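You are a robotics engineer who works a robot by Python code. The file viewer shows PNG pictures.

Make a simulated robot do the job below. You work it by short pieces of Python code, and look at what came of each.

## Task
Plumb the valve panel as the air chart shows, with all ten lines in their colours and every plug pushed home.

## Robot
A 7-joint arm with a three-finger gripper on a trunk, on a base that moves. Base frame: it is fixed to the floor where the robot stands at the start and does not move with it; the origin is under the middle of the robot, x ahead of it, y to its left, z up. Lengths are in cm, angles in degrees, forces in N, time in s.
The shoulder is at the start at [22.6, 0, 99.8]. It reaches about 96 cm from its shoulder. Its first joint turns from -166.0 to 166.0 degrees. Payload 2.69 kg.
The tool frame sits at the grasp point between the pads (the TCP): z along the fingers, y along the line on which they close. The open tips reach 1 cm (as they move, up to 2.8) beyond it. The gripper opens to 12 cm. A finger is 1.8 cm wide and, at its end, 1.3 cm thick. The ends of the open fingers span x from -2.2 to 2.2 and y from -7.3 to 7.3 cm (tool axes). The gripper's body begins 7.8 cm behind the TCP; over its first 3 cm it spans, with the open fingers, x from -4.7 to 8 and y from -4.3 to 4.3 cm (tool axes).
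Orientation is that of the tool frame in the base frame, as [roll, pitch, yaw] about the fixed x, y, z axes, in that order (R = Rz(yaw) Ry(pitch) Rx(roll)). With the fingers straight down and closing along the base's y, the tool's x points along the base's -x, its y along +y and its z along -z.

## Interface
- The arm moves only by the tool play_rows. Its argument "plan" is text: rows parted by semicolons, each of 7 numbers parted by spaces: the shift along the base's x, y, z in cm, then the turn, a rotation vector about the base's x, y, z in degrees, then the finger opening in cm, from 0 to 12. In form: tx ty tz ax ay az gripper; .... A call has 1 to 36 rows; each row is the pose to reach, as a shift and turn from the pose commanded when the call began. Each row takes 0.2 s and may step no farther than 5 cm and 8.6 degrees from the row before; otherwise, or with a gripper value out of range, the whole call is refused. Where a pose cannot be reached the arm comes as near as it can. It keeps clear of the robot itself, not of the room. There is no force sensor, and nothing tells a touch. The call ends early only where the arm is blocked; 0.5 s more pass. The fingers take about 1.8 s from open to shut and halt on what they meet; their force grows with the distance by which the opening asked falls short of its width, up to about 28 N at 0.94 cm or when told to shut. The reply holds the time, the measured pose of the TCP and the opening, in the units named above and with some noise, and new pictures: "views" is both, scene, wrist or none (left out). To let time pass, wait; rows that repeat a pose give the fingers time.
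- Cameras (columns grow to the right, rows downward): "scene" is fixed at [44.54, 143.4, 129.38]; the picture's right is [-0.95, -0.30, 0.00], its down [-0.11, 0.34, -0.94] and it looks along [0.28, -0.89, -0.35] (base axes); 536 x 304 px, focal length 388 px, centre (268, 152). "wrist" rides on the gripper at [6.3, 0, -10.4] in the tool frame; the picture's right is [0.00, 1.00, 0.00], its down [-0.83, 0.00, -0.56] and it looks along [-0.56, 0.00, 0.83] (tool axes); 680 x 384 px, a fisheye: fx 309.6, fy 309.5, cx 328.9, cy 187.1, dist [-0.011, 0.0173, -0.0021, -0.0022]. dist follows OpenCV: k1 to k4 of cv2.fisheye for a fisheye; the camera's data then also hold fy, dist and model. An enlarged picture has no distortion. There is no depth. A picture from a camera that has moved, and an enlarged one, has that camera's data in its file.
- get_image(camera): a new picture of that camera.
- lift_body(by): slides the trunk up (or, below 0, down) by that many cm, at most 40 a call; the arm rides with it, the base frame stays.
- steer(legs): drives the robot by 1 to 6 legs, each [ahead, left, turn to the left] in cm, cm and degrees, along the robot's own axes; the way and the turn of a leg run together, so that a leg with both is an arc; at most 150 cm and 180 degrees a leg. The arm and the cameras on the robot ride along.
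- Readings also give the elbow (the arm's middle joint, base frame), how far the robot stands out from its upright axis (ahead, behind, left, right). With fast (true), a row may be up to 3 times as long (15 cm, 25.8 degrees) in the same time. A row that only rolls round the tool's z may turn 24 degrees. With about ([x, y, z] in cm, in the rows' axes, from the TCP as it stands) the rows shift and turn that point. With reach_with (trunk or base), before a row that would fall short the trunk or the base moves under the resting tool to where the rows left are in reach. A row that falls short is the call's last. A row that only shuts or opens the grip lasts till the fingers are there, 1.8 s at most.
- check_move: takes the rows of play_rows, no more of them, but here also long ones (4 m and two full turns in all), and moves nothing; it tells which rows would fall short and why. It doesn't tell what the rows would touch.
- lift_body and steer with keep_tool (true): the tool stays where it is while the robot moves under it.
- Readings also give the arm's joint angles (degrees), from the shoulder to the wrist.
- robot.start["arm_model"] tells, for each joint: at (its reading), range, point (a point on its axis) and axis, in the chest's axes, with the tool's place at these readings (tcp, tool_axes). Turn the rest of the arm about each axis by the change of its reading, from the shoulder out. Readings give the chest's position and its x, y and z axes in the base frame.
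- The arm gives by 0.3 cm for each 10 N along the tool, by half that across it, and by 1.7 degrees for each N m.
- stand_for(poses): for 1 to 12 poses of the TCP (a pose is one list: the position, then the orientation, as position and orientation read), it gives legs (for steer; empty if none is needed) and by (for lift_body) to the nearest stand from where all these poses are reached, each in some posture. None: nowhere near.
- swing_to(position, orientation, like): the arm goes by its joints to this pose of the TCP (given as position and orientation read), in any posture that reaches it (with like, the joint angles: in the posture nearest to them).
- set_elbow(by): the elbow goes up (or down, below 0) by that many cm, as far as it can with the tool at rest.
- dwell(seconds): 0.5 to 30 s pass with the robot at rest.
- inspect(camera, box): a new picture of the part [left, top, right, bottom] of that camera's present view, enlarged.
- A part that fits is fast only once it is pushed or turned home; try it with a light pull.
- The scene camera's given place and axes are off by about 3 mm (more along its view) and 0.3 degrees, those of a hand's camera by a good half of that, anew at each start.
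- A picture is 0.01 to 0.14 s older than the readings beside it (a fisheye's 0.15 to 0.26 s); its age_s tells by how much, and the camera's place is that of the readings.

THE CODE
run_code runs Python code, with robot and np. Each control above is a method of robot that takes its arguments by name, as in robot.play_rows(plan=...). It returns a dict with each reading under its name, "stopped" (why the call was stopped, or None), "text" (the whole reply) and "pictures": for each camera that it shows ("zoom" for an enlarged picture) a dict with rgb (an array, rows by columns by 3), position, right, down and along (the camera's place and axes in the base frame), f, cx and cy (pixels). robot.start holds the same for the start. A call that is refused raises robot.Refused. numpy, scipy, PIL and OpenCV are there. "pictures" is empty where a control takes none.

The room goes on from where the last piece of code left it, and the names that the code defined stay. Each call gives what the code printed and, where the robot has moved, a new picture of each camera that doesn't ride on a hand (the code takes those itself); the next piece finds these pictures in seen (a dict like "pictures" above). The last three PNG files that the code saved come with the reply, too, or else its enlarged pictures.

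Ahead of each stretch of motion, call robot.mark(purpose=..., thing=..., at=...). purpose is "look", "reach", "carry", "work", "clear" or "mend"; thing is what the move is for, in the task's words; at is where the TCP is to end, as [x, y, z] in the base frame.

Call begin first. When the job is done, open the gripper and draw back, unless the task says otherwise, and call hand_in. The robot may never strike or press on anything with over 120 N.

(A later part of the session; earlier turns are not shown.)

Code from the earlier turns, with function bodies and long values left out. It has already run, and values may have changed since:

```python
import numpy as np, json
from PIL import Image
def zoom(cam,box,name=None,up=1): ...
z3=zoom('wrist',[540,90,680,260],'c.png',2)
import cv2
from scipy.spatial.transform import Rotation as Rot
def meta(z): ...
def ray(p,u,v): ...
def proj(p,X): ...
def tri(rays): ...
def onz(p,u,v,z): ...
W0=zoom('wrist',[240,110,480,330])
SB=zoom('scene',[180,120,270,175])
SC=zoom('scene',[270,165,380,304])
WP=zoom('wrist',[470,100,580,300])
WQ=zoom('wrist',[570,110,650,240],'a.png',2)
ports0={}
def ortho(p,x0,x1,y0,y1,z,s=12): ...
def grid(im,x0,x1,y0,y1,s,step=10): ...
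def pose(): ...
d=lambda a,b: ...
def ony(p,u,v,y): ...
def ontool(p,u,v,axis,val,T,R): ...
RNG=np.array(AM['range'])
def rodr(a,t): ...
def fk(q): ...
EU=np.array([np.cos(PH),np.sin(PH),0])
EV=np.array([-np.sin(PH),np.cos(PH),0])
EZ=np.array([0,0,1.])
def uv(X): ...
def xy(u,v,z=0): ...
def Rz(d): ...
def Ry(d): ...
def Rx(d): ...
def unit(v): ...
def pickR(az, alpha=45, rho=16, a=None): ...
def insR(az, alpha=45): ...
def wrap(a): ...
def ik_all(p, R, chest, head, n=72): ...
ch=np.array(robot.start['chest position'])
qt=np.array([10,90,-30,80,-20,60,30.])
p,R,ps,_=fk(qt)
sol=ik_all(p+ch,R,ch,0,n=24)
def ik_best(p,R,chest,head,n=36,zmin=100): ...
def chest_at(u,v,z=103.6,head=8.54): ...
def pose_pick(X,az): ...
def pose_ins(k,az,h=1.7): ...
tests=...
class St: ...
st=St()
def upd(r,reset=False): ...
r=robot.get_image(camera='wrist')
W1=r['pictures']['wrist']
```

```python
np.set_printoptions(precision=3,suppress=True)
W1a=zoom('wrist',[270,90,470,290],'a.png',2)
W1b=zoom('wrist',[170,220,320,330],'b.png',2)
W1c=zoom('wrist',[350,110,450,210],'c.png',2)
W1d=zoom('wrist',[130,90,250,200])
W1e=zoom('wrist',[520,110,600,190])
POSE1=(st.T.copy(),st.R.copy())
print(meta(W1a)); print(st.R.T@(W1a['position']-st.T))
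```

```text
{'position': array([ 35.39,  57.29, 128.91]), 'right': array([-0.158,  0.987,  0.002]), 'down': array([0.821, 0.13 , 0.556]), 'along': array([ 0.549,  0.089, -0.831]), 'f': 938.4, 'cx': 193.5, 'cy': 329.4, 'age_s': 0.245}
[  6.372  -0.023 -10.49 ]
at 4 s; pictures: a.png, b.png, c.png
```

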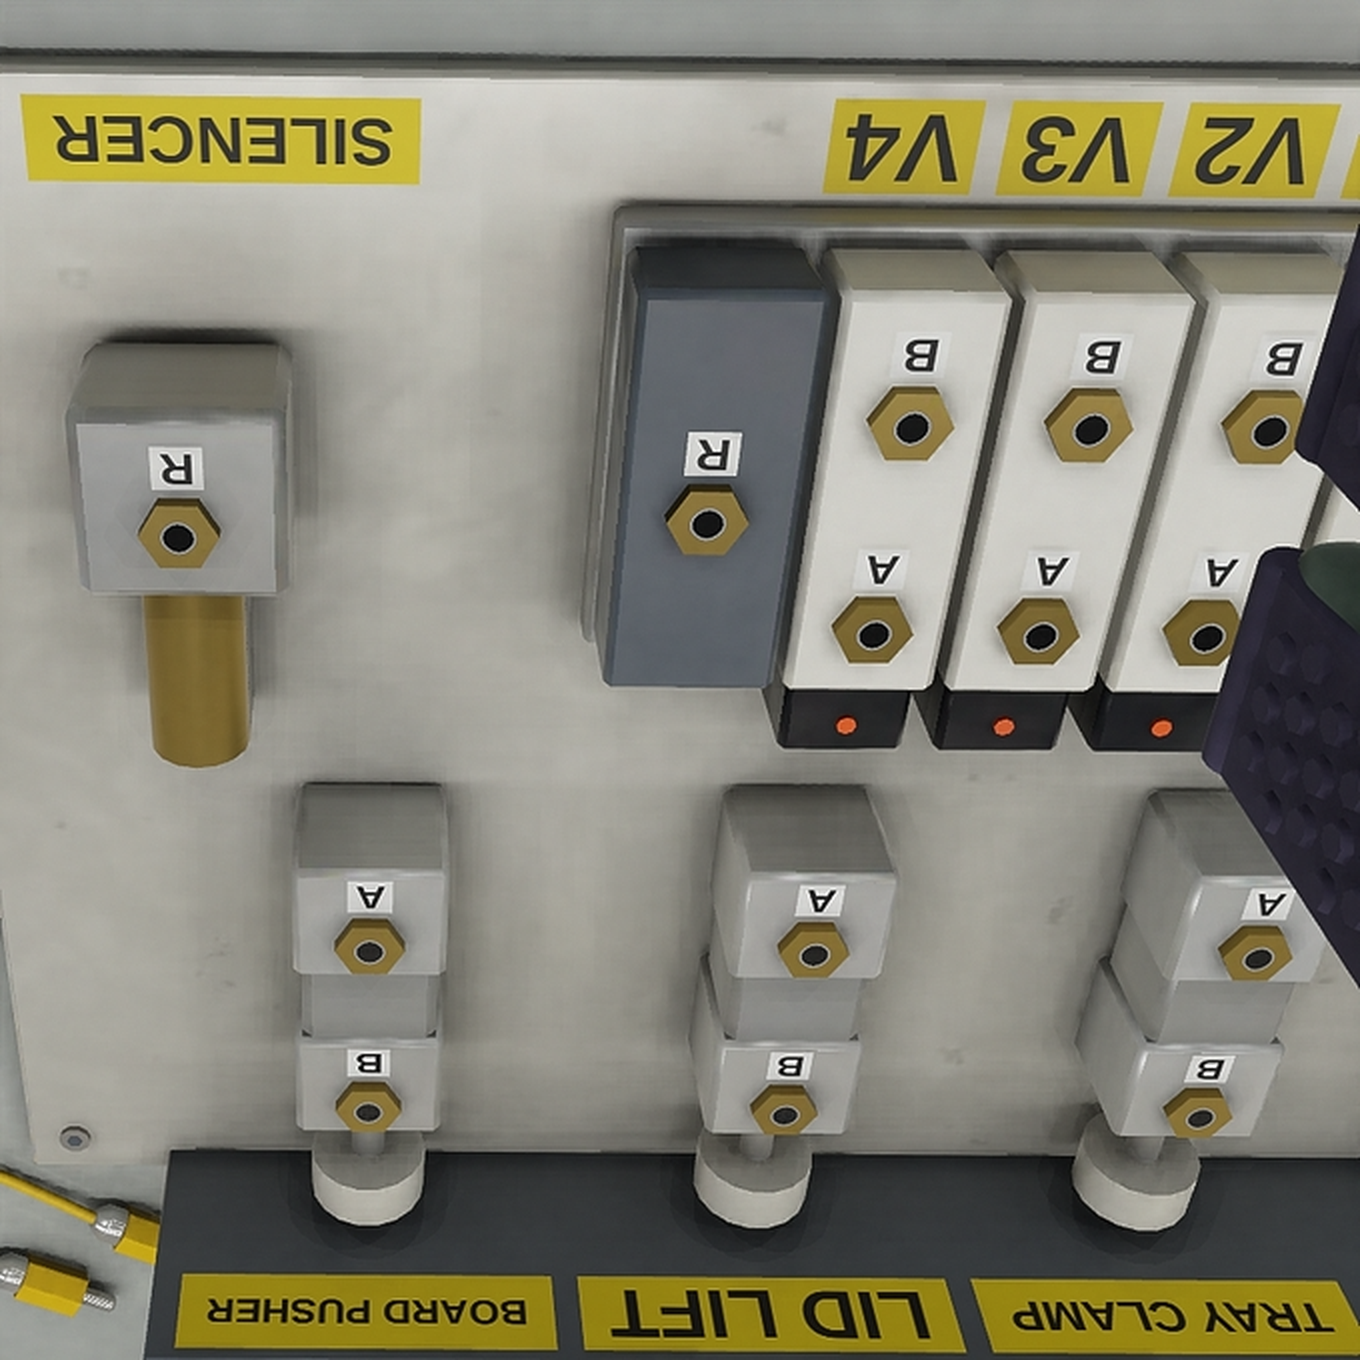

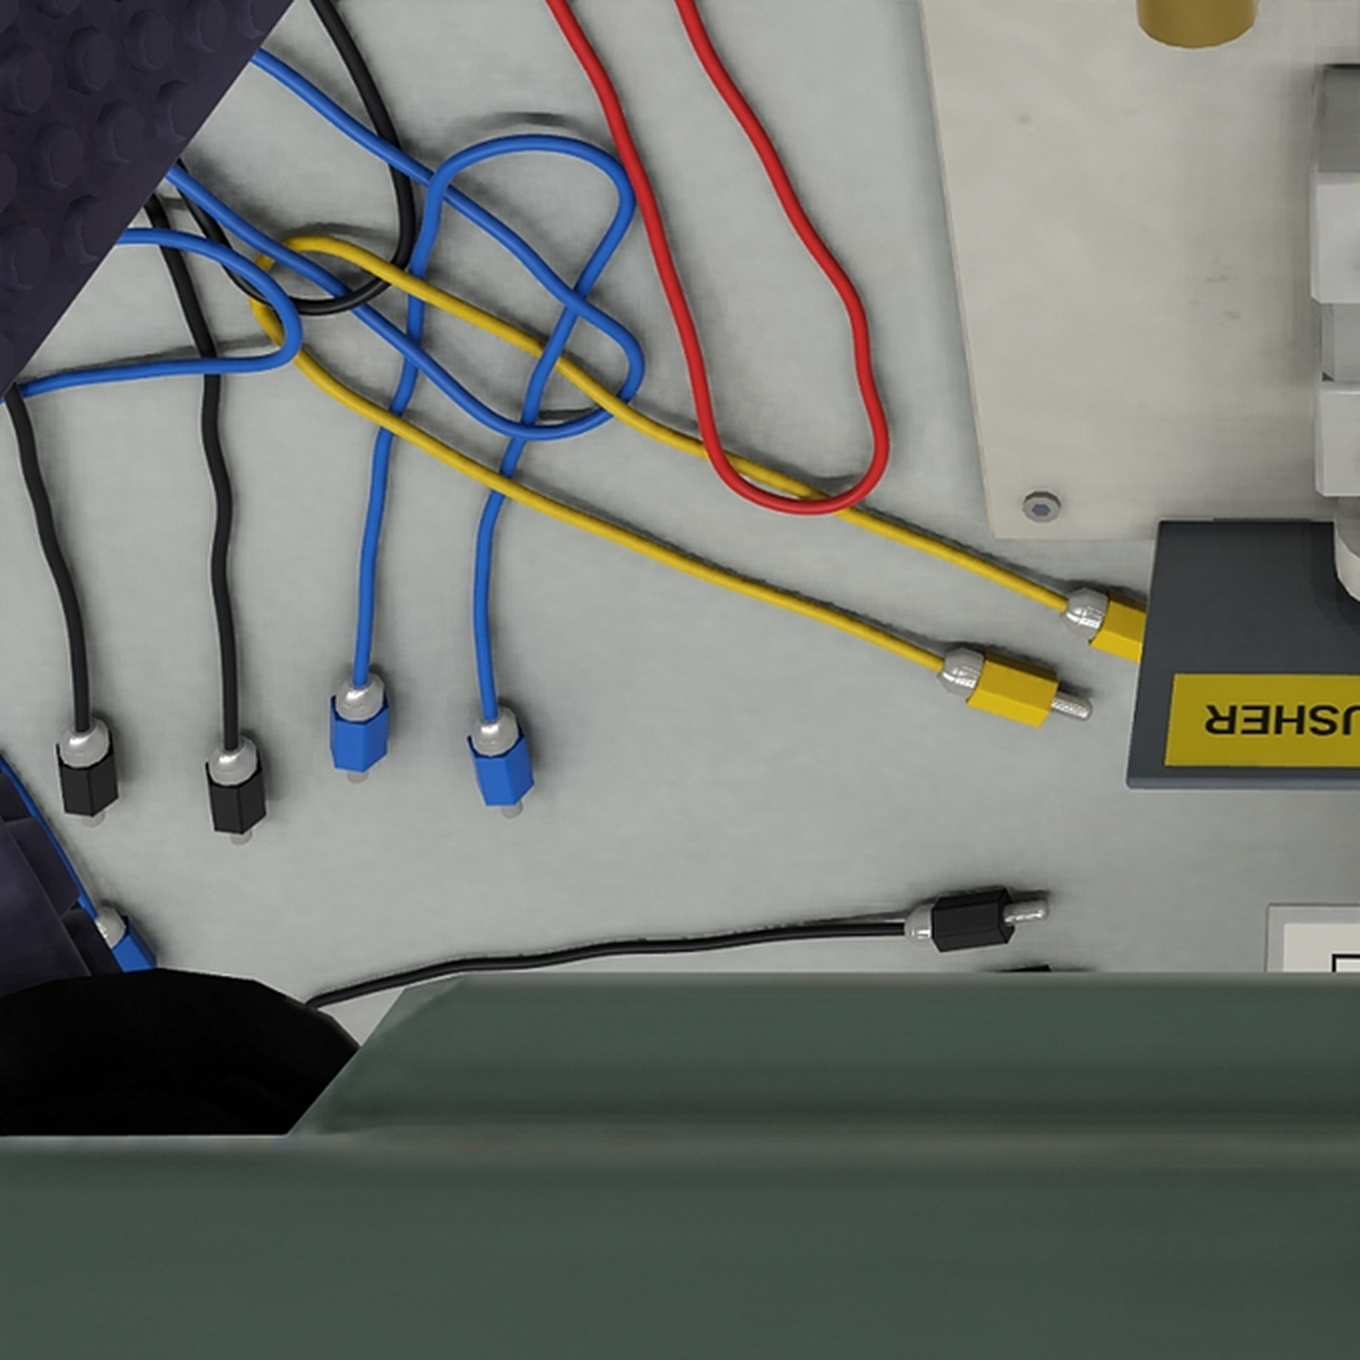

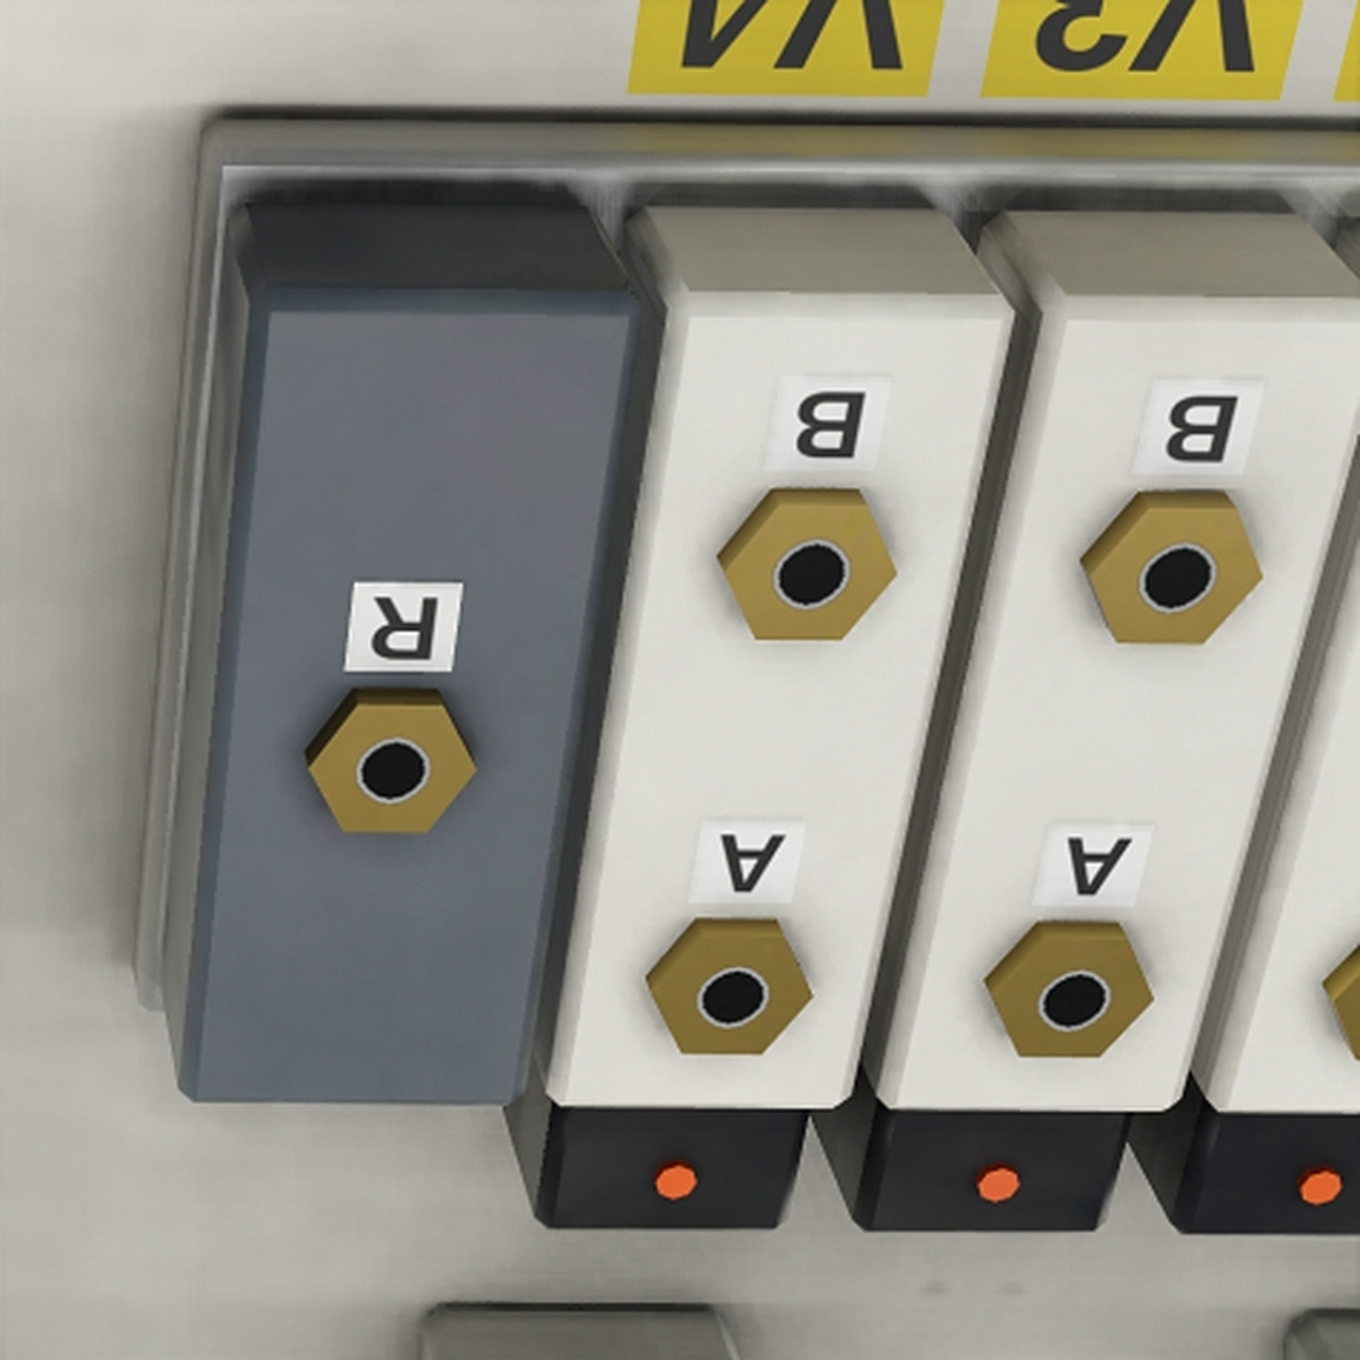

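```python
def projN(p,X):
    D=np.asarray(X,float)-p['position']; x,y,z=D@p['right'],D@p['down'],D@p['along']
    if p.get('model')=='fisheye':
        r=np.hypot(x,y)+1e-12; th=np.arctan2(r,z); k=p['dist']
        td=th*(1+k[0]*th**2+k[1]*th**4+k[2]*th**6+k[3]*th**8)
        return np.stack([p['cx']+p['f']*td*x/r,p['cy']+p['fy']*td*y/r],-1)
    return np.stack([p['cx']+p['f']*x/z,p['cy']+p['f']*y/z],-1)
def patch(p,X,h=1.6,s=40):
    g=(np.arange(int(2*h*s)+1)/s-h)
    P=X+(-g)[:,None,None]*EU+(-g)[None,:,None]*EV
    U=projN(p,P).astype(np.float32)
    return cv2.remap(p['rgb'],U[...,0],U[...,1],cv2.INTER_CUBIC),P
def find_hole(p,X,h=1.6,s=40,search=0.7):
    im,P=patch(p,X,h,s); f=im.astype(np.float32)
    b=(f[...,0]-f[...,2])/(f.sum(-1)/3+30)
    n=int(0.72*s); yy,xx=np.mgrid[-n:n+1,-n:n+1]/s; rr=np.hypot(xx,yy)
    inn=np.clip((0.43-rr)*s+0.5,0,1); out=np.clip((0.70-rr)*s+0.5,0,1)-inn
    K=(out/out.sum()-inn/inn.sum()).astype(np.float32)
    c=cv2.filter2D(b,-1,K); m=c.shape[0]//2; w=int(search*s)
    sub=c[m-w:m+w+1,m-w:m+w+1]; i,j=np.unravel_index(sub.argmax(),sub.shape); i+=m-w; j+=m-w
    wv=np.clip(c[i-4:i+5,j-4:j+5]-0.9*c[i,j],0,None); di=(wv.sum(1)@np.arange(-4,5))/(wv.sum()+1e-9); dj=(wv.sum(0)@np.arange(-4,5))/(wv.sum()+1e-9)
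    Y=X-EU*(i+di-m)/s-EV*(j+dj-m)/s
    vis=im.copy(); cv2.circle(vis,(int(round((j+dj)*16)),int(round((i+di)*16))),int(0.43*s*16),(255,0,255),1,cv2.LINE_AA,4)
    return projN(p,Y),Y,float(c[i,j]),vis
def inview(p,X,m=15):
    u=projN(p,X); return (X-p['position'])@p['along']>0 and m<u[0]<p['rgb'].shape[1]-m and m<u[1]<p['rgb'].shape[0]-m
OBS=[]  # (view id, cam, meta, port, pixel)
def tile(ims,n=10):
    ims=list(ims)
    while len(ims)%n: ims.append(np.zeros_like(ims[0]))
    return np.vstack([np.hstack(ims[i:i+n]) for i in range(0,len(ims),n)])
vis=[]
def addobs(vid,cam,p,k,thr=0.25,X=None):
    X=ports0[k] if X is None else X
    if not inview(p,X,6): return
    u,Y,sc,v=find_hole(p,X)
    cv2.putText(v,'%s %s %.2f'%(vid,k,sc),(2,12),0,0.4,(255,0,255),1); vis.append(v)
    if sc>thr: OBS.append((vid,cam,meta(p),k,u))
for k_ in ports0:
    c=projN(seen['scene'],ports0[k_]); 
    z=zoom('scene',[int(c[0])-44,min(int(c[1])-25,253),int(c[0])+45,min(int(c[1])+26,304)]); addobs('S','scene',z,k_)
    addobs('W0','wrist',WQ,k_); addobs('W1','wrist',W1a,k_)
Image.fromarray(tile(vis)).save('a.png')
for k_ in ports0:
    rs=[ray(o[2],*o[4]) for o in OBS if o[3]==k_]
    if len(rs)>1:
        X,e=tri(rs); print(k_,uv(X),np.round(e,2))
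```

```text
VR [65.245 59.247 90.935] [0.12 0.16 0.2 ]
V4A [68.256 63.562 90.973] [0.1  0.15 0.18]
V4B [62.73  63.585 90.951] [0.14 0.15 0.2 ]
V3A [68.256 67.585 91.005] [0.11 0.13 0.18]
V3B [62.729 67.606 90.977] [0.15 0.13 0.2 ]
V2A [68.251 71.597 91.028] [0.11 0.12 0.18]
V2B [62.728 71.612 91.002] [0.16 0.13 0.19]
V1A [68.324 75.714 91.125] [0.05 0.05]
V1B [62.818 75.748 91.097] [0.08 0.08]
VP [65.323 80.007 91.135] [0.07 0.07]
BPB [84.848 51.3   90.828] [0.01 0.01]
BPA [78.636 51.309 90.788] [0.03 0.03]
LLB [84.807 63.479 91.052] [0.04 0.15 0.14]
LLA [78.593 63.512 91.02 ] [0.05 0.15 0.16]
TCB [84.784 75.525 91.117] [0.04 0.11 0.14]
TCA [78.574 75.561 91.096] [0.07 0.1  0.15]
SGB [84.808 87.556 91.243] [0.01 0.01]
SGA [78.609 87.601 91.223] [0.03 0.03]
SIL [65.768 46.841 90.67 ] [0.08 0.08]
at 4 s; pictures: a.png
```

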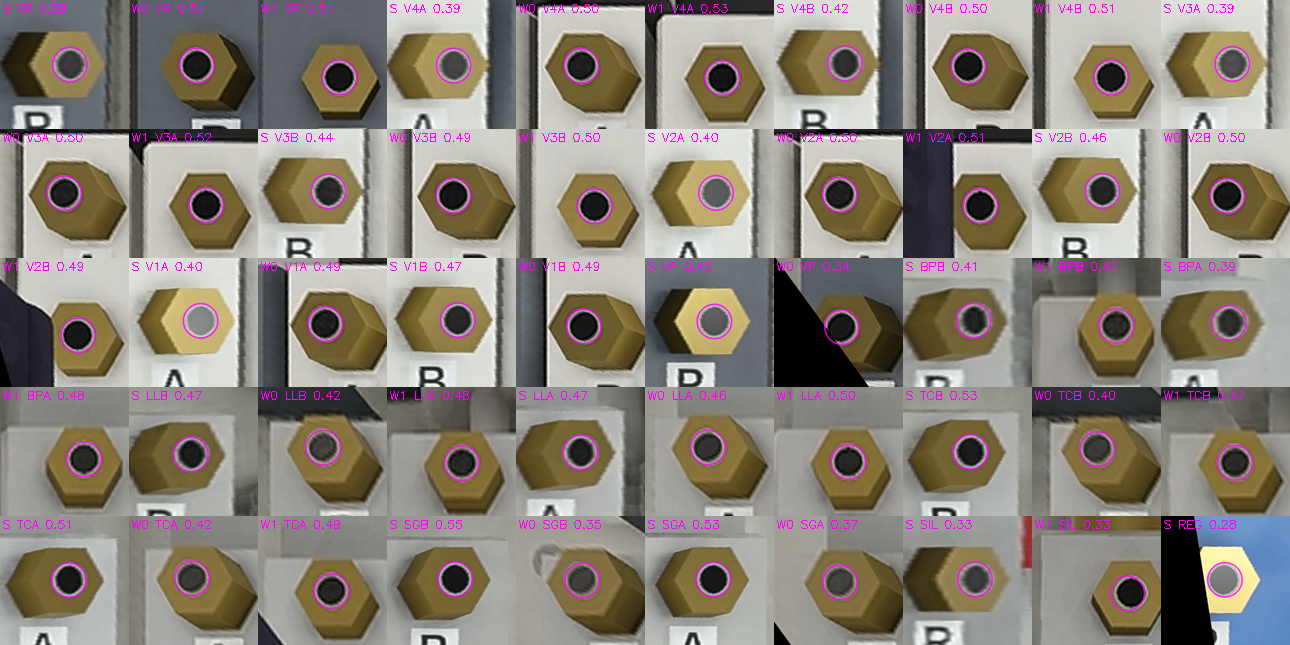

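```python
from scipy.interpolate import CubicSpline, PchipInterpolator
from scipy.spatial.transform import RotationSpline, Slerp
def path(keys,v=4.0,w=7.0,ease=2.0,start=None,minrows=2):
    """keys: [(pos,R,grip)], smooth path through them; returns list of (pos,R,grip)"""
    P0,R0_,g0=start if start else (st.CP,st.CR,st.g)
    Ps=np.array([P0]+[k[0] for k in keys]); Rs=Rot.from_matrix(np.array([R0_]+[k[1] for k in keys])); gs=np.array([g0]+[k[2] for k in keys],float)
    vs=[k[3] if len(k)>3 else v for k in keys]
    dt=[max(np.linalg.norm(Ps[i+1]-Ps[i])/vs[i],np.degrees((Rs[i+1]*Rs[i].inv()).magnitude())/w,0.3) for i in range(len(keys))]
    t=np.r_[0,np.cumsum(dt)]
    fp=PchipInterpolator(t,Ps); 
    Q=Rs.as_quat()
    for i in range(1,len(Q)):
        if Q[i]@Q[i-1]<0: Q[i]=-Q[i]
    fq=PchipInterpolator(t,Q)
    tt=np.linspace(0,t[-1],400); PP=fp(tt); RR=Rot.from_quat(fq(tt))
    vv=np.array(vs)[np.clip(np.searchsorted(t,tt[1:])-1,0,len(vs)-1)]
    ds=np.maximum(np.maximum(np.linalg.norm(np.diff(PP,axis=0),axis=1)/vv,np.degrees((RR[1:]*RR[:-1].inv()).magnitude())/w),1e-5)
    s=np.r_[0,np.cumsum(ds)]; L=s[-1]
    n=max(int(np.ceil(L+ease)),minrows)
    sp=np.minimum(np.minimum((np.arange(n)+0.7)/(ease+0.01),(n-np.arange(n)-0.3)/(ease+0.01)),1); ss=np.cumsum(sp)/sp.sum()*L
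    ts=np.interp(ss,s,tt)
    return [(fp(x),Rot.from_quat(fq(x)).as_matrix(),float(np.interp(x,t,gs))) for x in ts]
def plan_txt(rows,P0=None,R0_=None):
    P0=st.CP if P0 is None else P0; R0_=st.CR if R0_ is None else R0_
    return '; '.join(' '.join('%.3f'%x for x in np.r_[p-P0,Rot.from_matrix(R@R0_.T).as_rotvec(degrees=True),g]) for p,R,g in rows)
def check(rows):
    k=max(1,int(np.ceil(len(rows)/36))); rr=rows[::-1][::k][::-1]
    t=robot.check_move(plan=plan_txt(rr))['text']; print(len(rows),'rows:',t); return 'every row' in t
def run(rows,quiet=False):
    nch=int(np.ceil(len(rows)/36)); sz=int(np.ceil(len(rows)/nch))
    for i in range(0,len(rows),sz):
        part=rows[i:i+sz]
        r=robot.play_rows(plan=plan_txt(part),views='none')
        st.CP,st.CR,st.g=np.array(part[-1][0]),np.array(part[-1][1]),part[-1][2]
        upd(r)
        if r['stopped'] or np.linalg.norm(st.T-st.CP)>1.2:
            print('!!',r['text']); return False
    return True
def chest():
    r=st.r; ax=np.array(r['chest axes']); return np.array(r['chest position']),np.degrees(np.arctan2(ax[0][1],ax[0][0]))
def simq(rows,q=None,show=True):
    c,h=chest(); Rb=Rz(h); q=st.q.copy() if q is None else q.copy(); out=[]
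    for p,R,g in rows:
        pt=Rb.T@(p-c); Rt=Rb.T@R
        for it in range(25):
            pp,RR,ps,axs=fk(q); e=np.r_[pt-pp,20*Rot.from_matrix(Rt@RR.T).as_rotvec()]
            if np.abs(e).max()<0.01: break
            J=np.vstack([np.cross(axs,pp-ps).T,20*axs.T])
            m=np.minimum(q-RNG[:,0],RNG[:,1]-q); Wt=np.clip(m/20,0.02,1)
            dq=Wt*(J.T@np.linalg.solve(J@np.diag(Wt)@J.T+0.05*np.eye(6),e))
            dq*=min(1,0.2/np.abs(dq).max()); q=np.clip(q+np.degrees(dq),RNG[:,0],RNG[:,1])
        out.append((q.copy(),np.abs(e).max(),c+Rb@ps[3]))
    if show:
        for i in list(range(0,len(out),max(1,len(out)//5)))+[len(out)-1]: print(i,np.round(out[i][0]),round(out[i][1],2),np.round(out[i][2]))
    return out
WK2=zoom('wrist',[420,150,475,200],'a.png',1.5)
# red plug from the first wrist view
a=onz(W0,1108/2,362/2,85.85); b=onz(W0,1115/2,490/2,85.85); print(a,b,np.degrees(np.arctan2(*(a-b)[1::-1])))
az=np.degrees(np.arctan2(*(a-b)[1::-1])); ad=unit(a-b); rear=a-3.5*ad
Rg=pickR(az); Tg=rear+0.5*ad-Rg@np.array([-0.9,0,2.65]); print(Tg,Rg)
rows=path([(Tg+np.array([0.5,0,4.0]),Rg,3.0)])
check(rows); simq(rows);
```

```text
[59.563 43.005 85.85 ] [64.202 44.311 85.85 ] -164.2731457203774
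[63.83  43.488 88.263] [[-0.628 -0.261 -0.733]
 [-0.379  0.925 -0.004]
 [ 0.68   0.276 -0.68 ]]
12 rows: every row is in reach
0 [ 19. 120. -48. 105. -45. 115. -72.] 0.0 [ 55.  29. 123.]
2 [ 24. 109. -50. 108. -46. 114. -78.] 0.0 [ 58.  25. 117.]
4 [ 30.  99. -54. 109. -47. 115. -88.] 0.0 [ 59.  21. 111.]
6 [  36.   94.  -62.  105.  -47.  115. -102.] 0.0 [ 58.  18. 107.]
8 [  40.   94.  -74.   97.  -46.  115. -118.] 0.0 [ 57.  16. 107.]
10 [  39.   97.  -89.   86.  -42.  115. -136.] 0.0 [ 57.  16. 108.]
11 [  38.   98.  -92.   84.  -41.  115. -140.] 0.0 [ 58.  17. 108.]
at 4 s; pictures: scene, a.png
```

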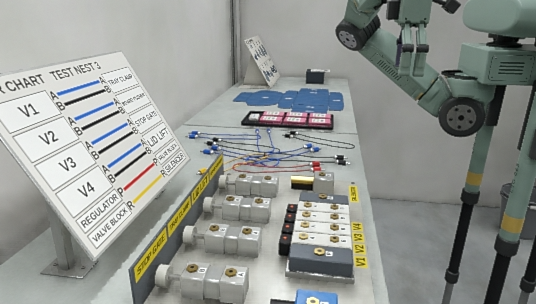

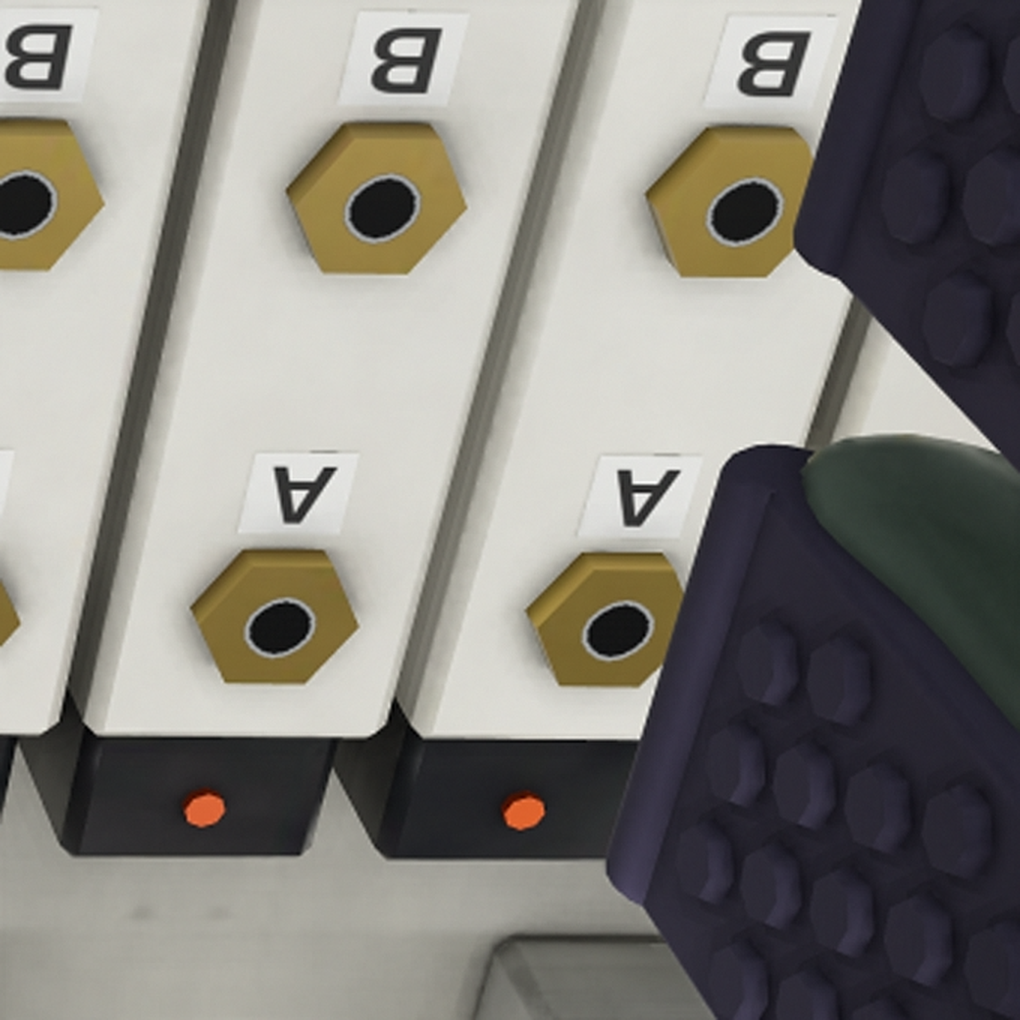

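```python
robot.mark(purpose='reach',thing='red line plug',at=[float(x) for x in Tg])
rows=path([(Tg+np.array([0.5,0,4.0]),Rg,2.6)],v=3.5,w=6)
run(rows)
def wrist(name='w.png',up=1.5):
    p=robot.get_image(camera='wrist')['pictures']['wrist']
    if name: Image.fromarray(p['rgb']).resize((int(680*up),int(384*up)),Image.LANCZOS).save(name)
    return p
W2=wrist()
def zat(cam,X,half,name=None,up=1.0,full=None):
    p=full if full is not None else robot.get_image(camera=cam)['pictures'][cam]
    c=projN(p,X); H,Wd=p['rgb'].shape[:2]
    hx=half; hy=half if cam=='wrist' else half*304/536
    x0=int(np.clip(c[0]-hx,0,Wd-2*hx)); y0=int(np.clip(c[1]-hy,0,H-2*hy))
    return zoom(cam,[x0,y0,int(x0+2*hx),int(y0+2*hy)],name,up)
W2a=zat('wrist',st.T+st.R@np.array([-1,0,3.5]),65,'a.png',2,W2); print(meta(W2a))
S2=zat('scene',st.T+st.R@np.array([-1,0,3.5]),45,'b.png',2)
```

```text
t 7.2 pos [64.33 43.48 92.25] err [ 0.    -0.008 -0.013] rot err [-0.087  0.039  0.213] gap 2.62 
  q [  38.2  101.9  -96.    83.9  -38.1  112.7 -142.3] elbow [57.46, 16.95, 110.45] stopped None
{'position': array([ 68.04,  41.17, 103.68]), 'right': array([-0.265,  0.923,  0.278]), 'down': array([ 0.928,  0.323, -0.186]), 'along': array([-0.261,  0.209, -0.942]), 'f': 1537.4, 'cx': 350.1, 'cy': 521.2, 'age_s': 0.258}
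at 7 s; pictures: scene, w.png, a.png, b.png
```

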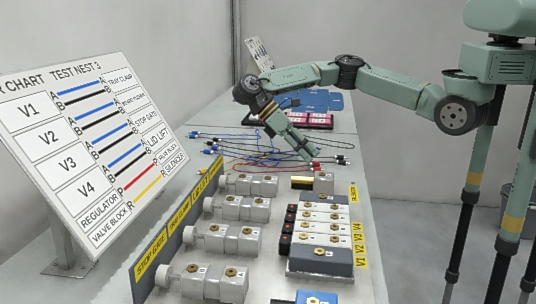

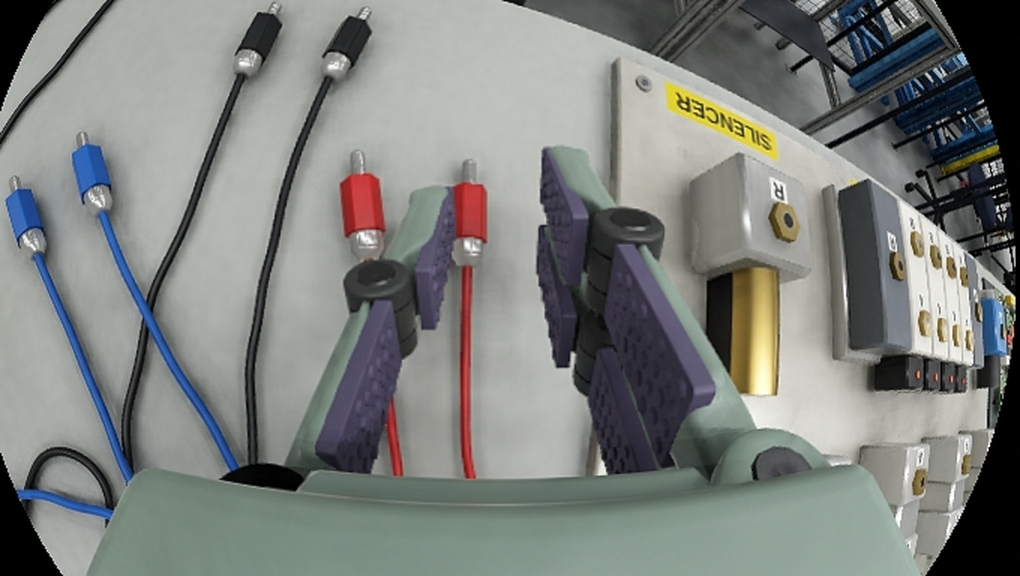

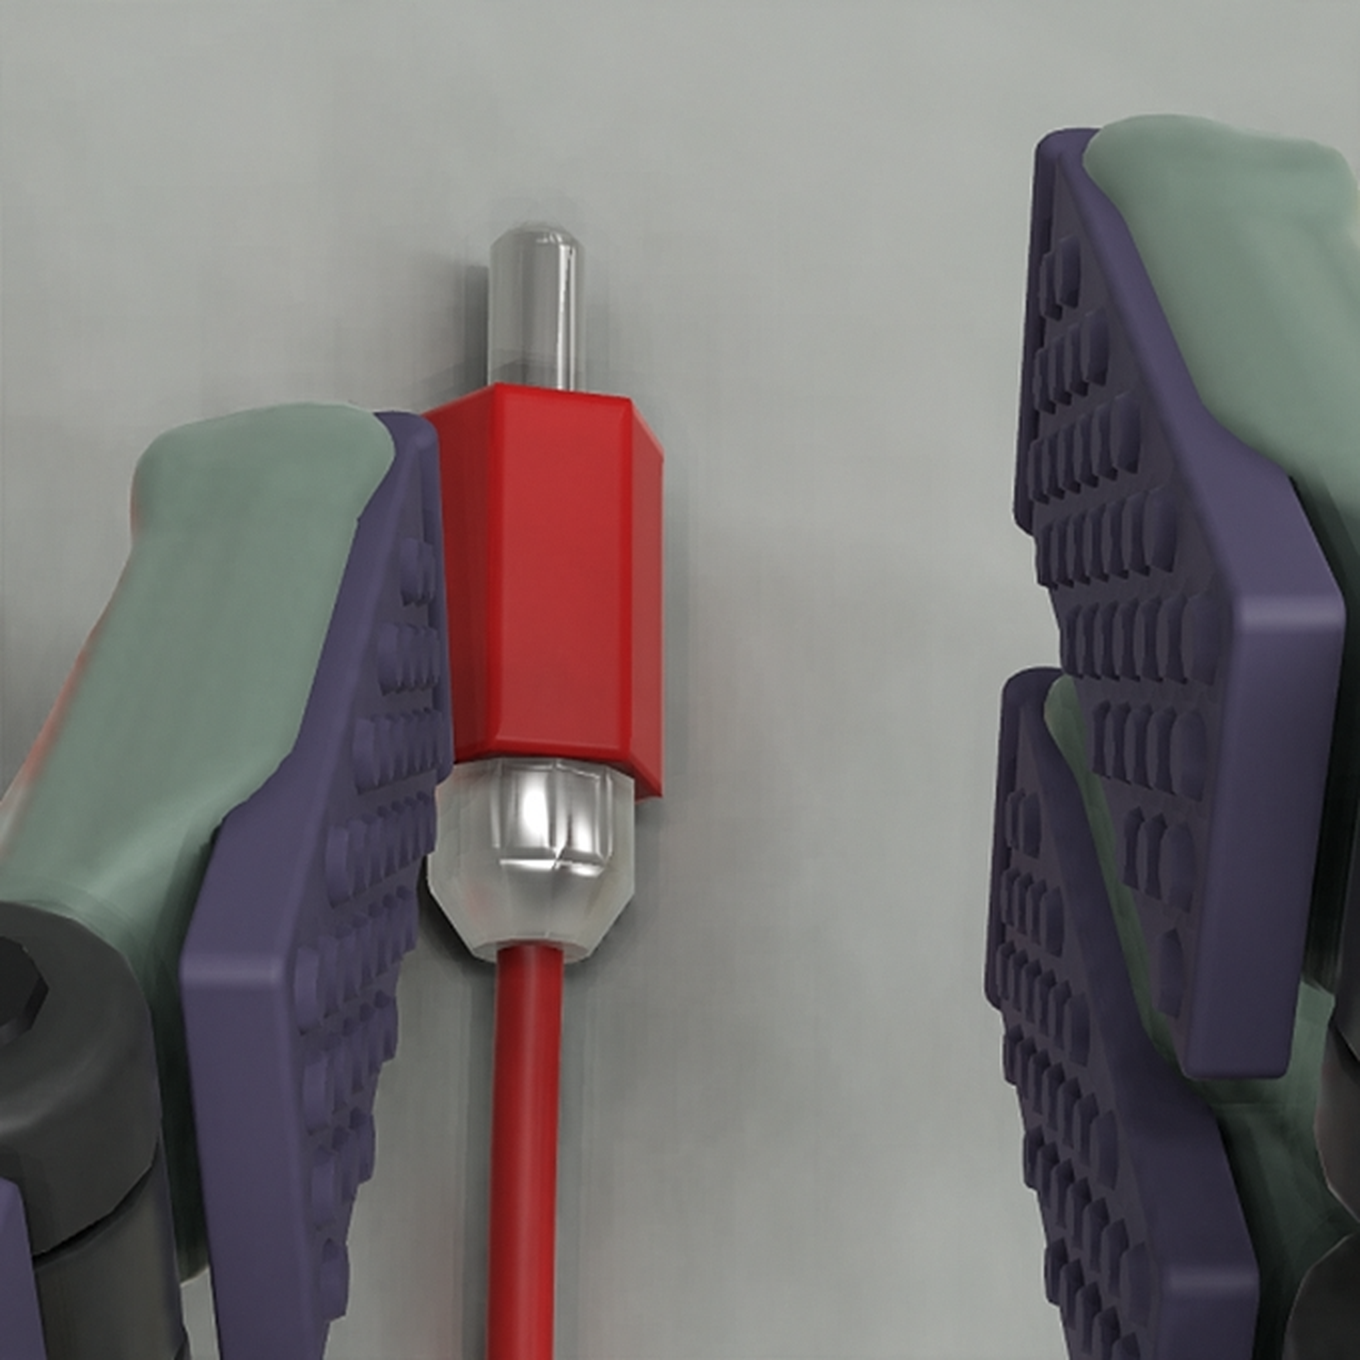

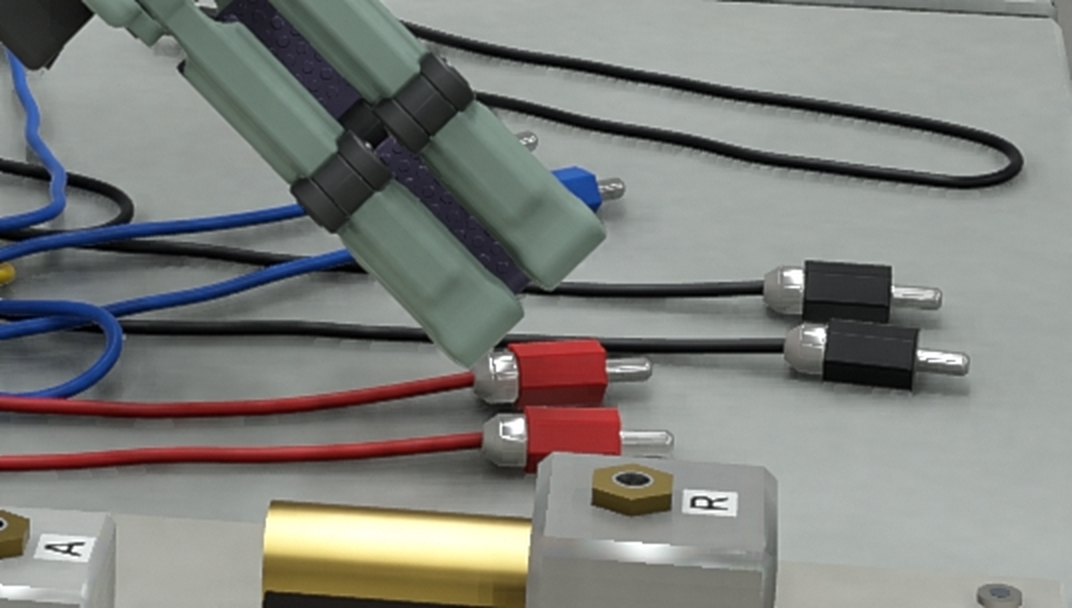

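```python
from scipy.optimize import least_squares
W2b=zoom('wrist',[490,110,610,230]); W2c=zoom('wrist',[580,140,660,240],'a.png',1.5)
POSE2=(st.T.copy(),st.R.copy()); print('cam in tool',st.R.T@(W2['position']-st.T))
ports0['SIL']=xy(65.77,47.3,90.9); ports0['BPA']=xy(78.63,51.55,91); ports0['BPB']=xy(84.83,51.55,91)
vis=[]
for k_ in ['SIL','VR']: addobs('W2','wrist',W2b,k_)
for k_ in ['V4A','V4B','V3A','V3B']: addobs('W2','wrist',W2c,k_)
addobs('W1','wrist',W1e,'REG')
Image.fromarray(tile(vis,7)).save('b.png')
print(len(OBS))
```

```text
cam in tool [  6.338   0.022 -10.468]
53
at 7 s; pictures: a.png, b.png
```

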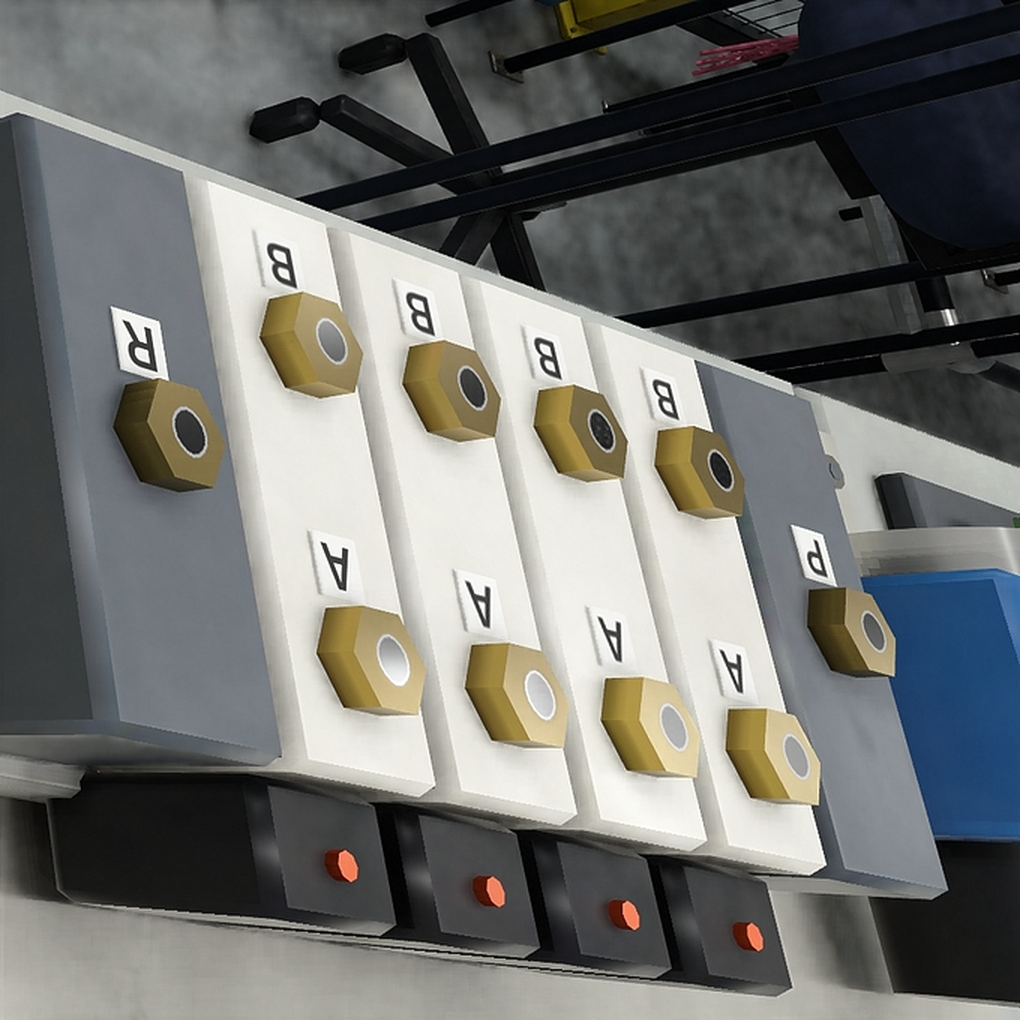

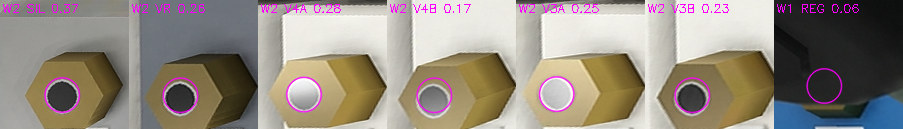

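```python
OBS=[o for o in OBS if not(o[0]=='W2' and o[3] not in('SIL',)) and not (o[0]=='W0' and o[3]=='VP')]
def man(vid,cam,p,d,k):
    for n,(u,v) in d.items(): OBS.append((vid,cam,meta(p),n,np.array([(u+.5)/k-.5,(v+.5)/k-.5])))
man('W2','wrist',W2c,{'VR':(190,432),'V4B':(332,340),'V3B':(473,388),'V2B':(602,431),'V1B':(721,467),'V4A':(393,660),'V3A':(541,694),'V2A':(673,726),'V1A':(796,758),'VP':(875,630)},1.5)
man('W0','wrist',z3,{'REG':(1345,617)},2)
# free points: plug pin tips and screws
man('W0','wrist',W0,{'f_scr2':(1280,925),'f_red':(1108,364)},2); man('W0','wrist',WP,{'f_scr1':(436,188)},2)
man('W1','wrist',W1b,{'f_scr2':(1041,508)},2); man('S','scene',SC,{'f_scr1':(657,79)},2); man('S','scene',SB,{'f_scr2':(578,597)},2)
man('W2','wrist',W2,{'f_scr1':(643,83)},1.5); man('W1','wrist',W1,{'f_scr1':(522,208)},2)
man('S','scene',S2,{'f_red':(673,440)},2); man('W2','wrist',W2a,{'f_red':(537,237)},2)
def portmodel(t):
    x0,y0,ph,z0,dA,dB,pit,vR,vP,uA,uB,v0,cp,uS,vS,zS,uG,vG,zG,zc=t
    loc={'VR':(0,vR,0),'VP':(0,vP,0),'SIL':(uS,vS,zS),'REG':(uG,vG,zG)}
    for i,n in enumerate(['V4','V3','V2','V1']): loc[n+'A']=(dA,(i-1.5)*pit,0); loc[n+'B']=(dB,(i-1.5)*pit,0)
    for i,n in enumerate(['BP','LL','TC','SG']): loc[n+'A']=(uA,v0+i*cp,zc); loc[n+'B']=(uB,v0+i*cp,zc)
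    R=Rz(ph); return {n:np.array([x0,y0,z0])+R@np.array(l) for n,l in loc.items()}
t0=np.r_[xy(65.3,69.7)[:2],8.54,91,3,-2.5,4,-10.25,10.25,13.3,19.5,-18,12,0.5,-22.5,0,0.5,22,0,0]
tsig=np.r_[5,5,5,5,.1,.1,.01,.3,.3,1,1,1,.02,1,1,1,2,3,3,.3]
def corr(p,d):
    B=np.stack([p['right'],p['down'],p['along']],1); B=Rot.from_matrix(B).as_matrix(); B2=B@Rot.from_rotvec(np.radians(d[3:6])).as_matrix()
    q=dict(p); q['position']=p['position']+B@d[:3]; q['right'],q['down'],q['along']=B2.T; return q
def bundle(sv=0.04,verbose=True):
    vids=sorted({o[0] for o in OBS if o[1]=='wrist'}); fr=sorted({o[3] for o in OBS if o[3].startswith('f_')})
    F0=np.array([tri([ray(o[2],*o[4]) for o in OBS if o[3]==n])[0] for n in fr]).ravel()
    def unpack(x): return x[:20],x[20:26],x[26:32],x[32:32+6*len(vids)].reshape(-1,6),x[32+6*len(vids):].reshape(-1,3)
    def res(x,det=False):
        t,dw,ds,dv,F=unpack(x); P=portmodel(t); P.update(dict(zip(fr,F))); out=[]
        for vid,cam,p,n,u in OBS:
            q=corr(p,ds if cam=='scene' else dw+dv[vids.index(vid)])
            o,d=ray(q,*u); D=P[n]-o; e=np.cross(D,d); sg=0.015+0.0003*np.linalg.norm(D)
            if n.startswith('f_') or (n=='REG'): sg*=2
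            out.append(e if det else e/sg)
        if det: return np.array(out)
        return np.r_[np.ravel(out),(t-t0)/tsig,dw/0.17,ds/np.r_[.3,.3,.5,.3,.3,.3],(dv/sv).ravel()]
    s=least_squares(res,np.r_[t0,np.zeros(12+6*len(vids)),F0],loss='soft_l1',f_scale=2)
    t,dw,ds,dv,F=unpack(s.x); C=np.linalg.inv(s.jac.T@s.jac); sd=np.sqrt(np.diag(C))
    if verbose:
        print('t',t,'\n sd',sd[:20]); print('dw',dw,sd[20:26]); print('ds',ds,sd[26:32]); print(dict(zip(vids,np.round(dv,2).tolist()))); print(dict(zip(fr,np.round(F,2).tolist())))
        e=np.linalg.norm(res(s.x,True),axis=1); print('rms',np.sqrt((e**2).mean()),[(o[0],o[3],round(x,2)) for o,x in zip(OBS,e) if x>0.08])
    st.dw,st.ds=dw,ds; st.t=t
    return portmodel(t)
ports=bundle()
def C(p):
    return corr(p,st.ds if np.linalg.norm(p['position']-np.array([44.54,143.4,129.38]))<1 else st.dw)
```

```text
t [ 53.931  78.002   8.553  91.392   3.008  -2.502   3.997 -10.296  10.294
  13.323  19.532 -18.032  12.003   0.506 -22.442  -0.042   0.462  22.318
  -0.148  -0.017] 
 sd [0.088 0.17  0.094 0.095 0.017 0.016 0.008 0.027 0.06  0.031 0.039 0.032
 0.016 0.026 0.04  0.029 0.059 0.098 0.069 0.032]
dw [-0.142  0.117 -0.111  0.064 -0.056 -0.057] [0.162 0.117 0.092 0.092 0.054 0.08 ]
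ds [ 0.388 -0.179 -0.136  0.242  0.01  -0.347] [0.166 0.133 0.215 0.075 0.101 0.123]
{'W0': [-0.0, -0.05, -0.01, 0.04, 0.02, -0.02], 'W1': [-0.02, 0.03, 0.0, -0.03, -0.02, -0.02], 'W2': [0.02, 0.02, -0.0, -0.0, -0.0, 0.05]}
{'f_red': [59.03, 42.46, 86.71], 'f_scr1': [50.58, 49.64, 86.99], 'f_scr2': [83.29, 54.53, 87.07]}
rms 0.024729149187695466 [('S', 'f_scr1', np.float64(0.1)), ('S', 'f_red', np.float64(0.09))]
at 7 s; pictures: none, as the robot has not moved
```

```python
from scipy.ndimage import map_coordinates, gaussian_filter
DIM=dict(Rv=0.81,L=2.2,rp=0.3,Lp=1.3,rf=0.63,Lf=0.6)
def frame(a,ref=None):
    a=unit(a); ref=EZ if ref is None else ref
    n=unit(ref-a*(a@ref)); return np.stack([np.cross(n,a),n,a],1)   # columns: e1,e2,axis
def plug_edges(O,F,cam,D=DIM,ns=10,creases=True):
    """returns list of (point3d, tangent3d, kind) of visible model edges; hex vertices on e1"""
    e1,e2,a=F.T; c=cam['position']; out=[]
    V=[np.cos(np.radians(60*i))*e1+np.sin(np.radians(60*i))*e2 for i in range(7)]
    N=[unit(V[i]+V[i+1]) for i in range(6)]
    fv=[N[i]@(c-(O+D['Rv']*V[i]))>0 for i in range(6)]
    front=a@(c-O)>0; rear=a@(c-(O-D['L']*a))<0
    return V,fv,front,rear
def model_pts(O,F,cam,D,sel=None,ns=12):
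    e1,e2,a=F.T; c=cam['position']
    V=np.array([np.cos(np.radians(60*i))*e1+np.sin(np.radians(60*i))*e2 for i in range(7)])
    if sel is None:
        _,fv,front,rear=plug_edges(O,F,cam,D); sel=[]
        for i in range(6):
            if fv[i]!=fv[i-1]: sel+=[('l',i,s,1.0) for s in np.linspace(.08,.92,ns)]
            elif fv[i]: sel+=[('l',i,s,0.35) for s in np.linspace(.1,.9,ns//2)]
            if fv[i]: 
                sel+=[('f',i,s,0.5 if front else 1.0) for s in np.linspace(.15,.85,5)]; sel+=[('r',i,s,0.5 if rear else 1.0) for s in np.linspace(.15,.85,5)]
            elif front: sel+=[('f',i,s,0.7) for s in np.linspace(.15,.85,4)]
        sel+=[('p',sg,s,1.0) for sg in (1,-1) for s in np.linspace(.25,.85,8)]
        sel+=[('e',sg,s,0.6) for sg in (1,-1) for s in np.linspace(.25,.85,3)]
    vd=c-O; sd=unit(np.cross(a,vd)); P=[];T=[]
    for k,i,s,w in sel:
        if k=='l': P.append(O+D['Rv']*V[i]-s*D['L']*a); T.append(a)
        elif k in 'fr': P.append(O+D['Rv']*((1-s)*V[i]+s*V[i+1])-(D['L']*a if k=='r' else 0)); T.append(unit(V[i+1]-V[i]))
        elif k=='p': P.append(O+i*D['rp']*sd+s*D['Lp']*a); T.append(a)
        elif k=='e': P.append(O+i*D['rf']*sd-(D['L']+s*D['Lf'])*a); T.append(a)
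    return np.array(P),np.array(T),sel
def draw_plug(p,O,F,D=DIM,up=2,col=(0,255,0),im=None):
    if im is None: im=cv2.resize(p['rgb'],None,fx=up,fy=up,interpolation=cv2.INTER_CUBIC)
    P,T,sel=model_pts(O,F,p,D,ns=24)
    U=(projN(p,P)+.5)*up-.5
    for u in U: cv2.circle(im,(int(round(u[0])),int(round(u[1]))),1,col,-1)
    tip=(projN(p,O+D['Lp']*F[:,2])+.5)*up-.5; cv2.drawMarker(im,(int(tip[0]),int(tip[1])),col,0,9,1)
    return im
def fit_plug(pics,O,F,D=None,masks=None,free_dims=(),prior=None,steps=(0.25,0.15,0.08,0.05,0.04),verbose=True):
    """pics: corrected pictures. prior: function(O,F)->residuals"""
    D=dict(DIM if D is None else D); O=O.copy(); F=F.copy()
    G=[gaussian_filter(p['rgb'].astype(np.float32),(0.9,0.9,0)) for p in pics]
    for rng in steps:
        data=[]
        for ii,(p,g) in enumerate(zip(pics,G)):
            P,T,sel=model_pts(O,F,p,D); U=projN(p,P); t=projN(p,P+0.01*T)-U; t/=np.linalg.norm(t,axis=1)[:,None]+1e-9; n=np.stack([-t[:,1],t[:,0]],1)
            ppc=p['f']/((O-p['position'])@p['along']); m=max(rng*ppc,2.0); off=np.arange(-m-1,m+1.01,0.5)
            prof=0
            for dt in (-1.5,0,1.5):
                X=U[:,None,:]+off[None,:,None]*n[:,None,:]+dt*t[:,None,:]
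                prof=prof+np.stack([map_coordinates(g[...,c],[X[...,1],X[...,0]],order=1,mode='nearest') for c in range(3)],-1)/3
            gr=np.linalg.norm(np.gradient(np.sqrt(prof+15)*20,axis=1),axis=2)*2
            sc=gr*np.exp(-0.5*(off/(m*0.9))**2); j=np.clip(sc[:,1:-1].argmax(1)+1,1,len(off)-2); r_=np.arange(len(j))
            a_,b_,c_=gr[r_,j-1],gr[r_,j],gr[r_,j+1]; sub=np.clip(0.5*(a_-c_)/(a_-2*b_+c_-1e-9),-1,1)
            w=np.array([s[3] for s in sel])*np.clip((b_-2)/8,0,1)*((b_>=a_)&(b_>=c_))
            E=U+(off[j]+0.5*sub)[:,None]*n
            w*=(E[:,0]>2)&(E[:,1]>2)&(E[:,0]<g.shape[1]-3)&(E[:,1]<g.shape[0]-3)
            if masks is not None and masks[ii] is not None: w*=masks[ii](P,sel,p)
            data.append((p,sel,E,n,w,ppc))
        def get(x):
            DD=dict(D); 
            for k_,v_ in zip(free_dims,x[6:]): DD[k_]=D[k_]+v_
            return O+x[:3],F@Rot.from_rotvec(x[3:6]).as_matrix(),DD
        def res(x):
            O2,F2,DD=get(x); out=[]
            for p,sel,E,n,w,ppc in data:
                P,_,_=model_pts(O2,F2,p,DD,sel); sg=max(0.6,0.012*ppc,rng*ppc*0.15)
                out.append(((projN(p,P)-E)*n).sum(1)/sg*np.sqrt(w))
            out=np.concatenate(out); out=np.sign(out)*np.sqrt(np.log1p(out**2))
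            return np.r_[out,x[:3]/1.0,x[3:6]/0.5,x[6:]/0.3,prior(O2,F2) if prior else []]
        s=least_squares(res,np.zeros(6+len(free_dims)),max_nfev=15,diff_step=None)
        O,F,D=get(s.x)
    q=[]
    for p,sel,E,n,w,ppc in data:
        P,_,_=model_pts(O,F,p,D,sel); e=np.abs(((projN(p,P)-E)*n).sum(1))/ppc; ok=w>0.2
        q.append((int(ok.sum()),len(w),round(float(np.median(e[ok])),3) if ok.any() else None))
    if verbose: print('fit O',O,'axis',F[:,2],'q',q,{k:round(D[k],3) for k in free_dims})
    return O,F,D
pa,pb=C(W2a),C(S2)
Xf,e=tri([ray(pa,545/2,425/2),ray(pb,620/2,437/2)]); print(Xf,e)
O,F,D=fit_plug([pa,pb],Xf,frame(ad),free_dims=('Rv','L','rp','rf'))
Image.fromarray(draw_plug(pa,O,F,D)[150:1050,300:800]).save('a.png'); Image.fromarray(draw_plug(pb,O,F,D,4)[700:1050,900:1450]).save('b.png')
```

```text
[60.153 42.829 86.722] [np.float64(0.017195071149791796), np.float64(0.01719507114980639)]
fit O [60.234 42.79  86.696] axis [-0.957 -0.29   0.025] q [(62, 88, 0.005), (58, 88, 0.006)] {'Rv': np.float64(0.794), 'L': np.float64(2.197), 'rp': np.float64(0.138), 'rf': np.float64(0.59)}
at 7 s; pictures: a.png, b.png
```

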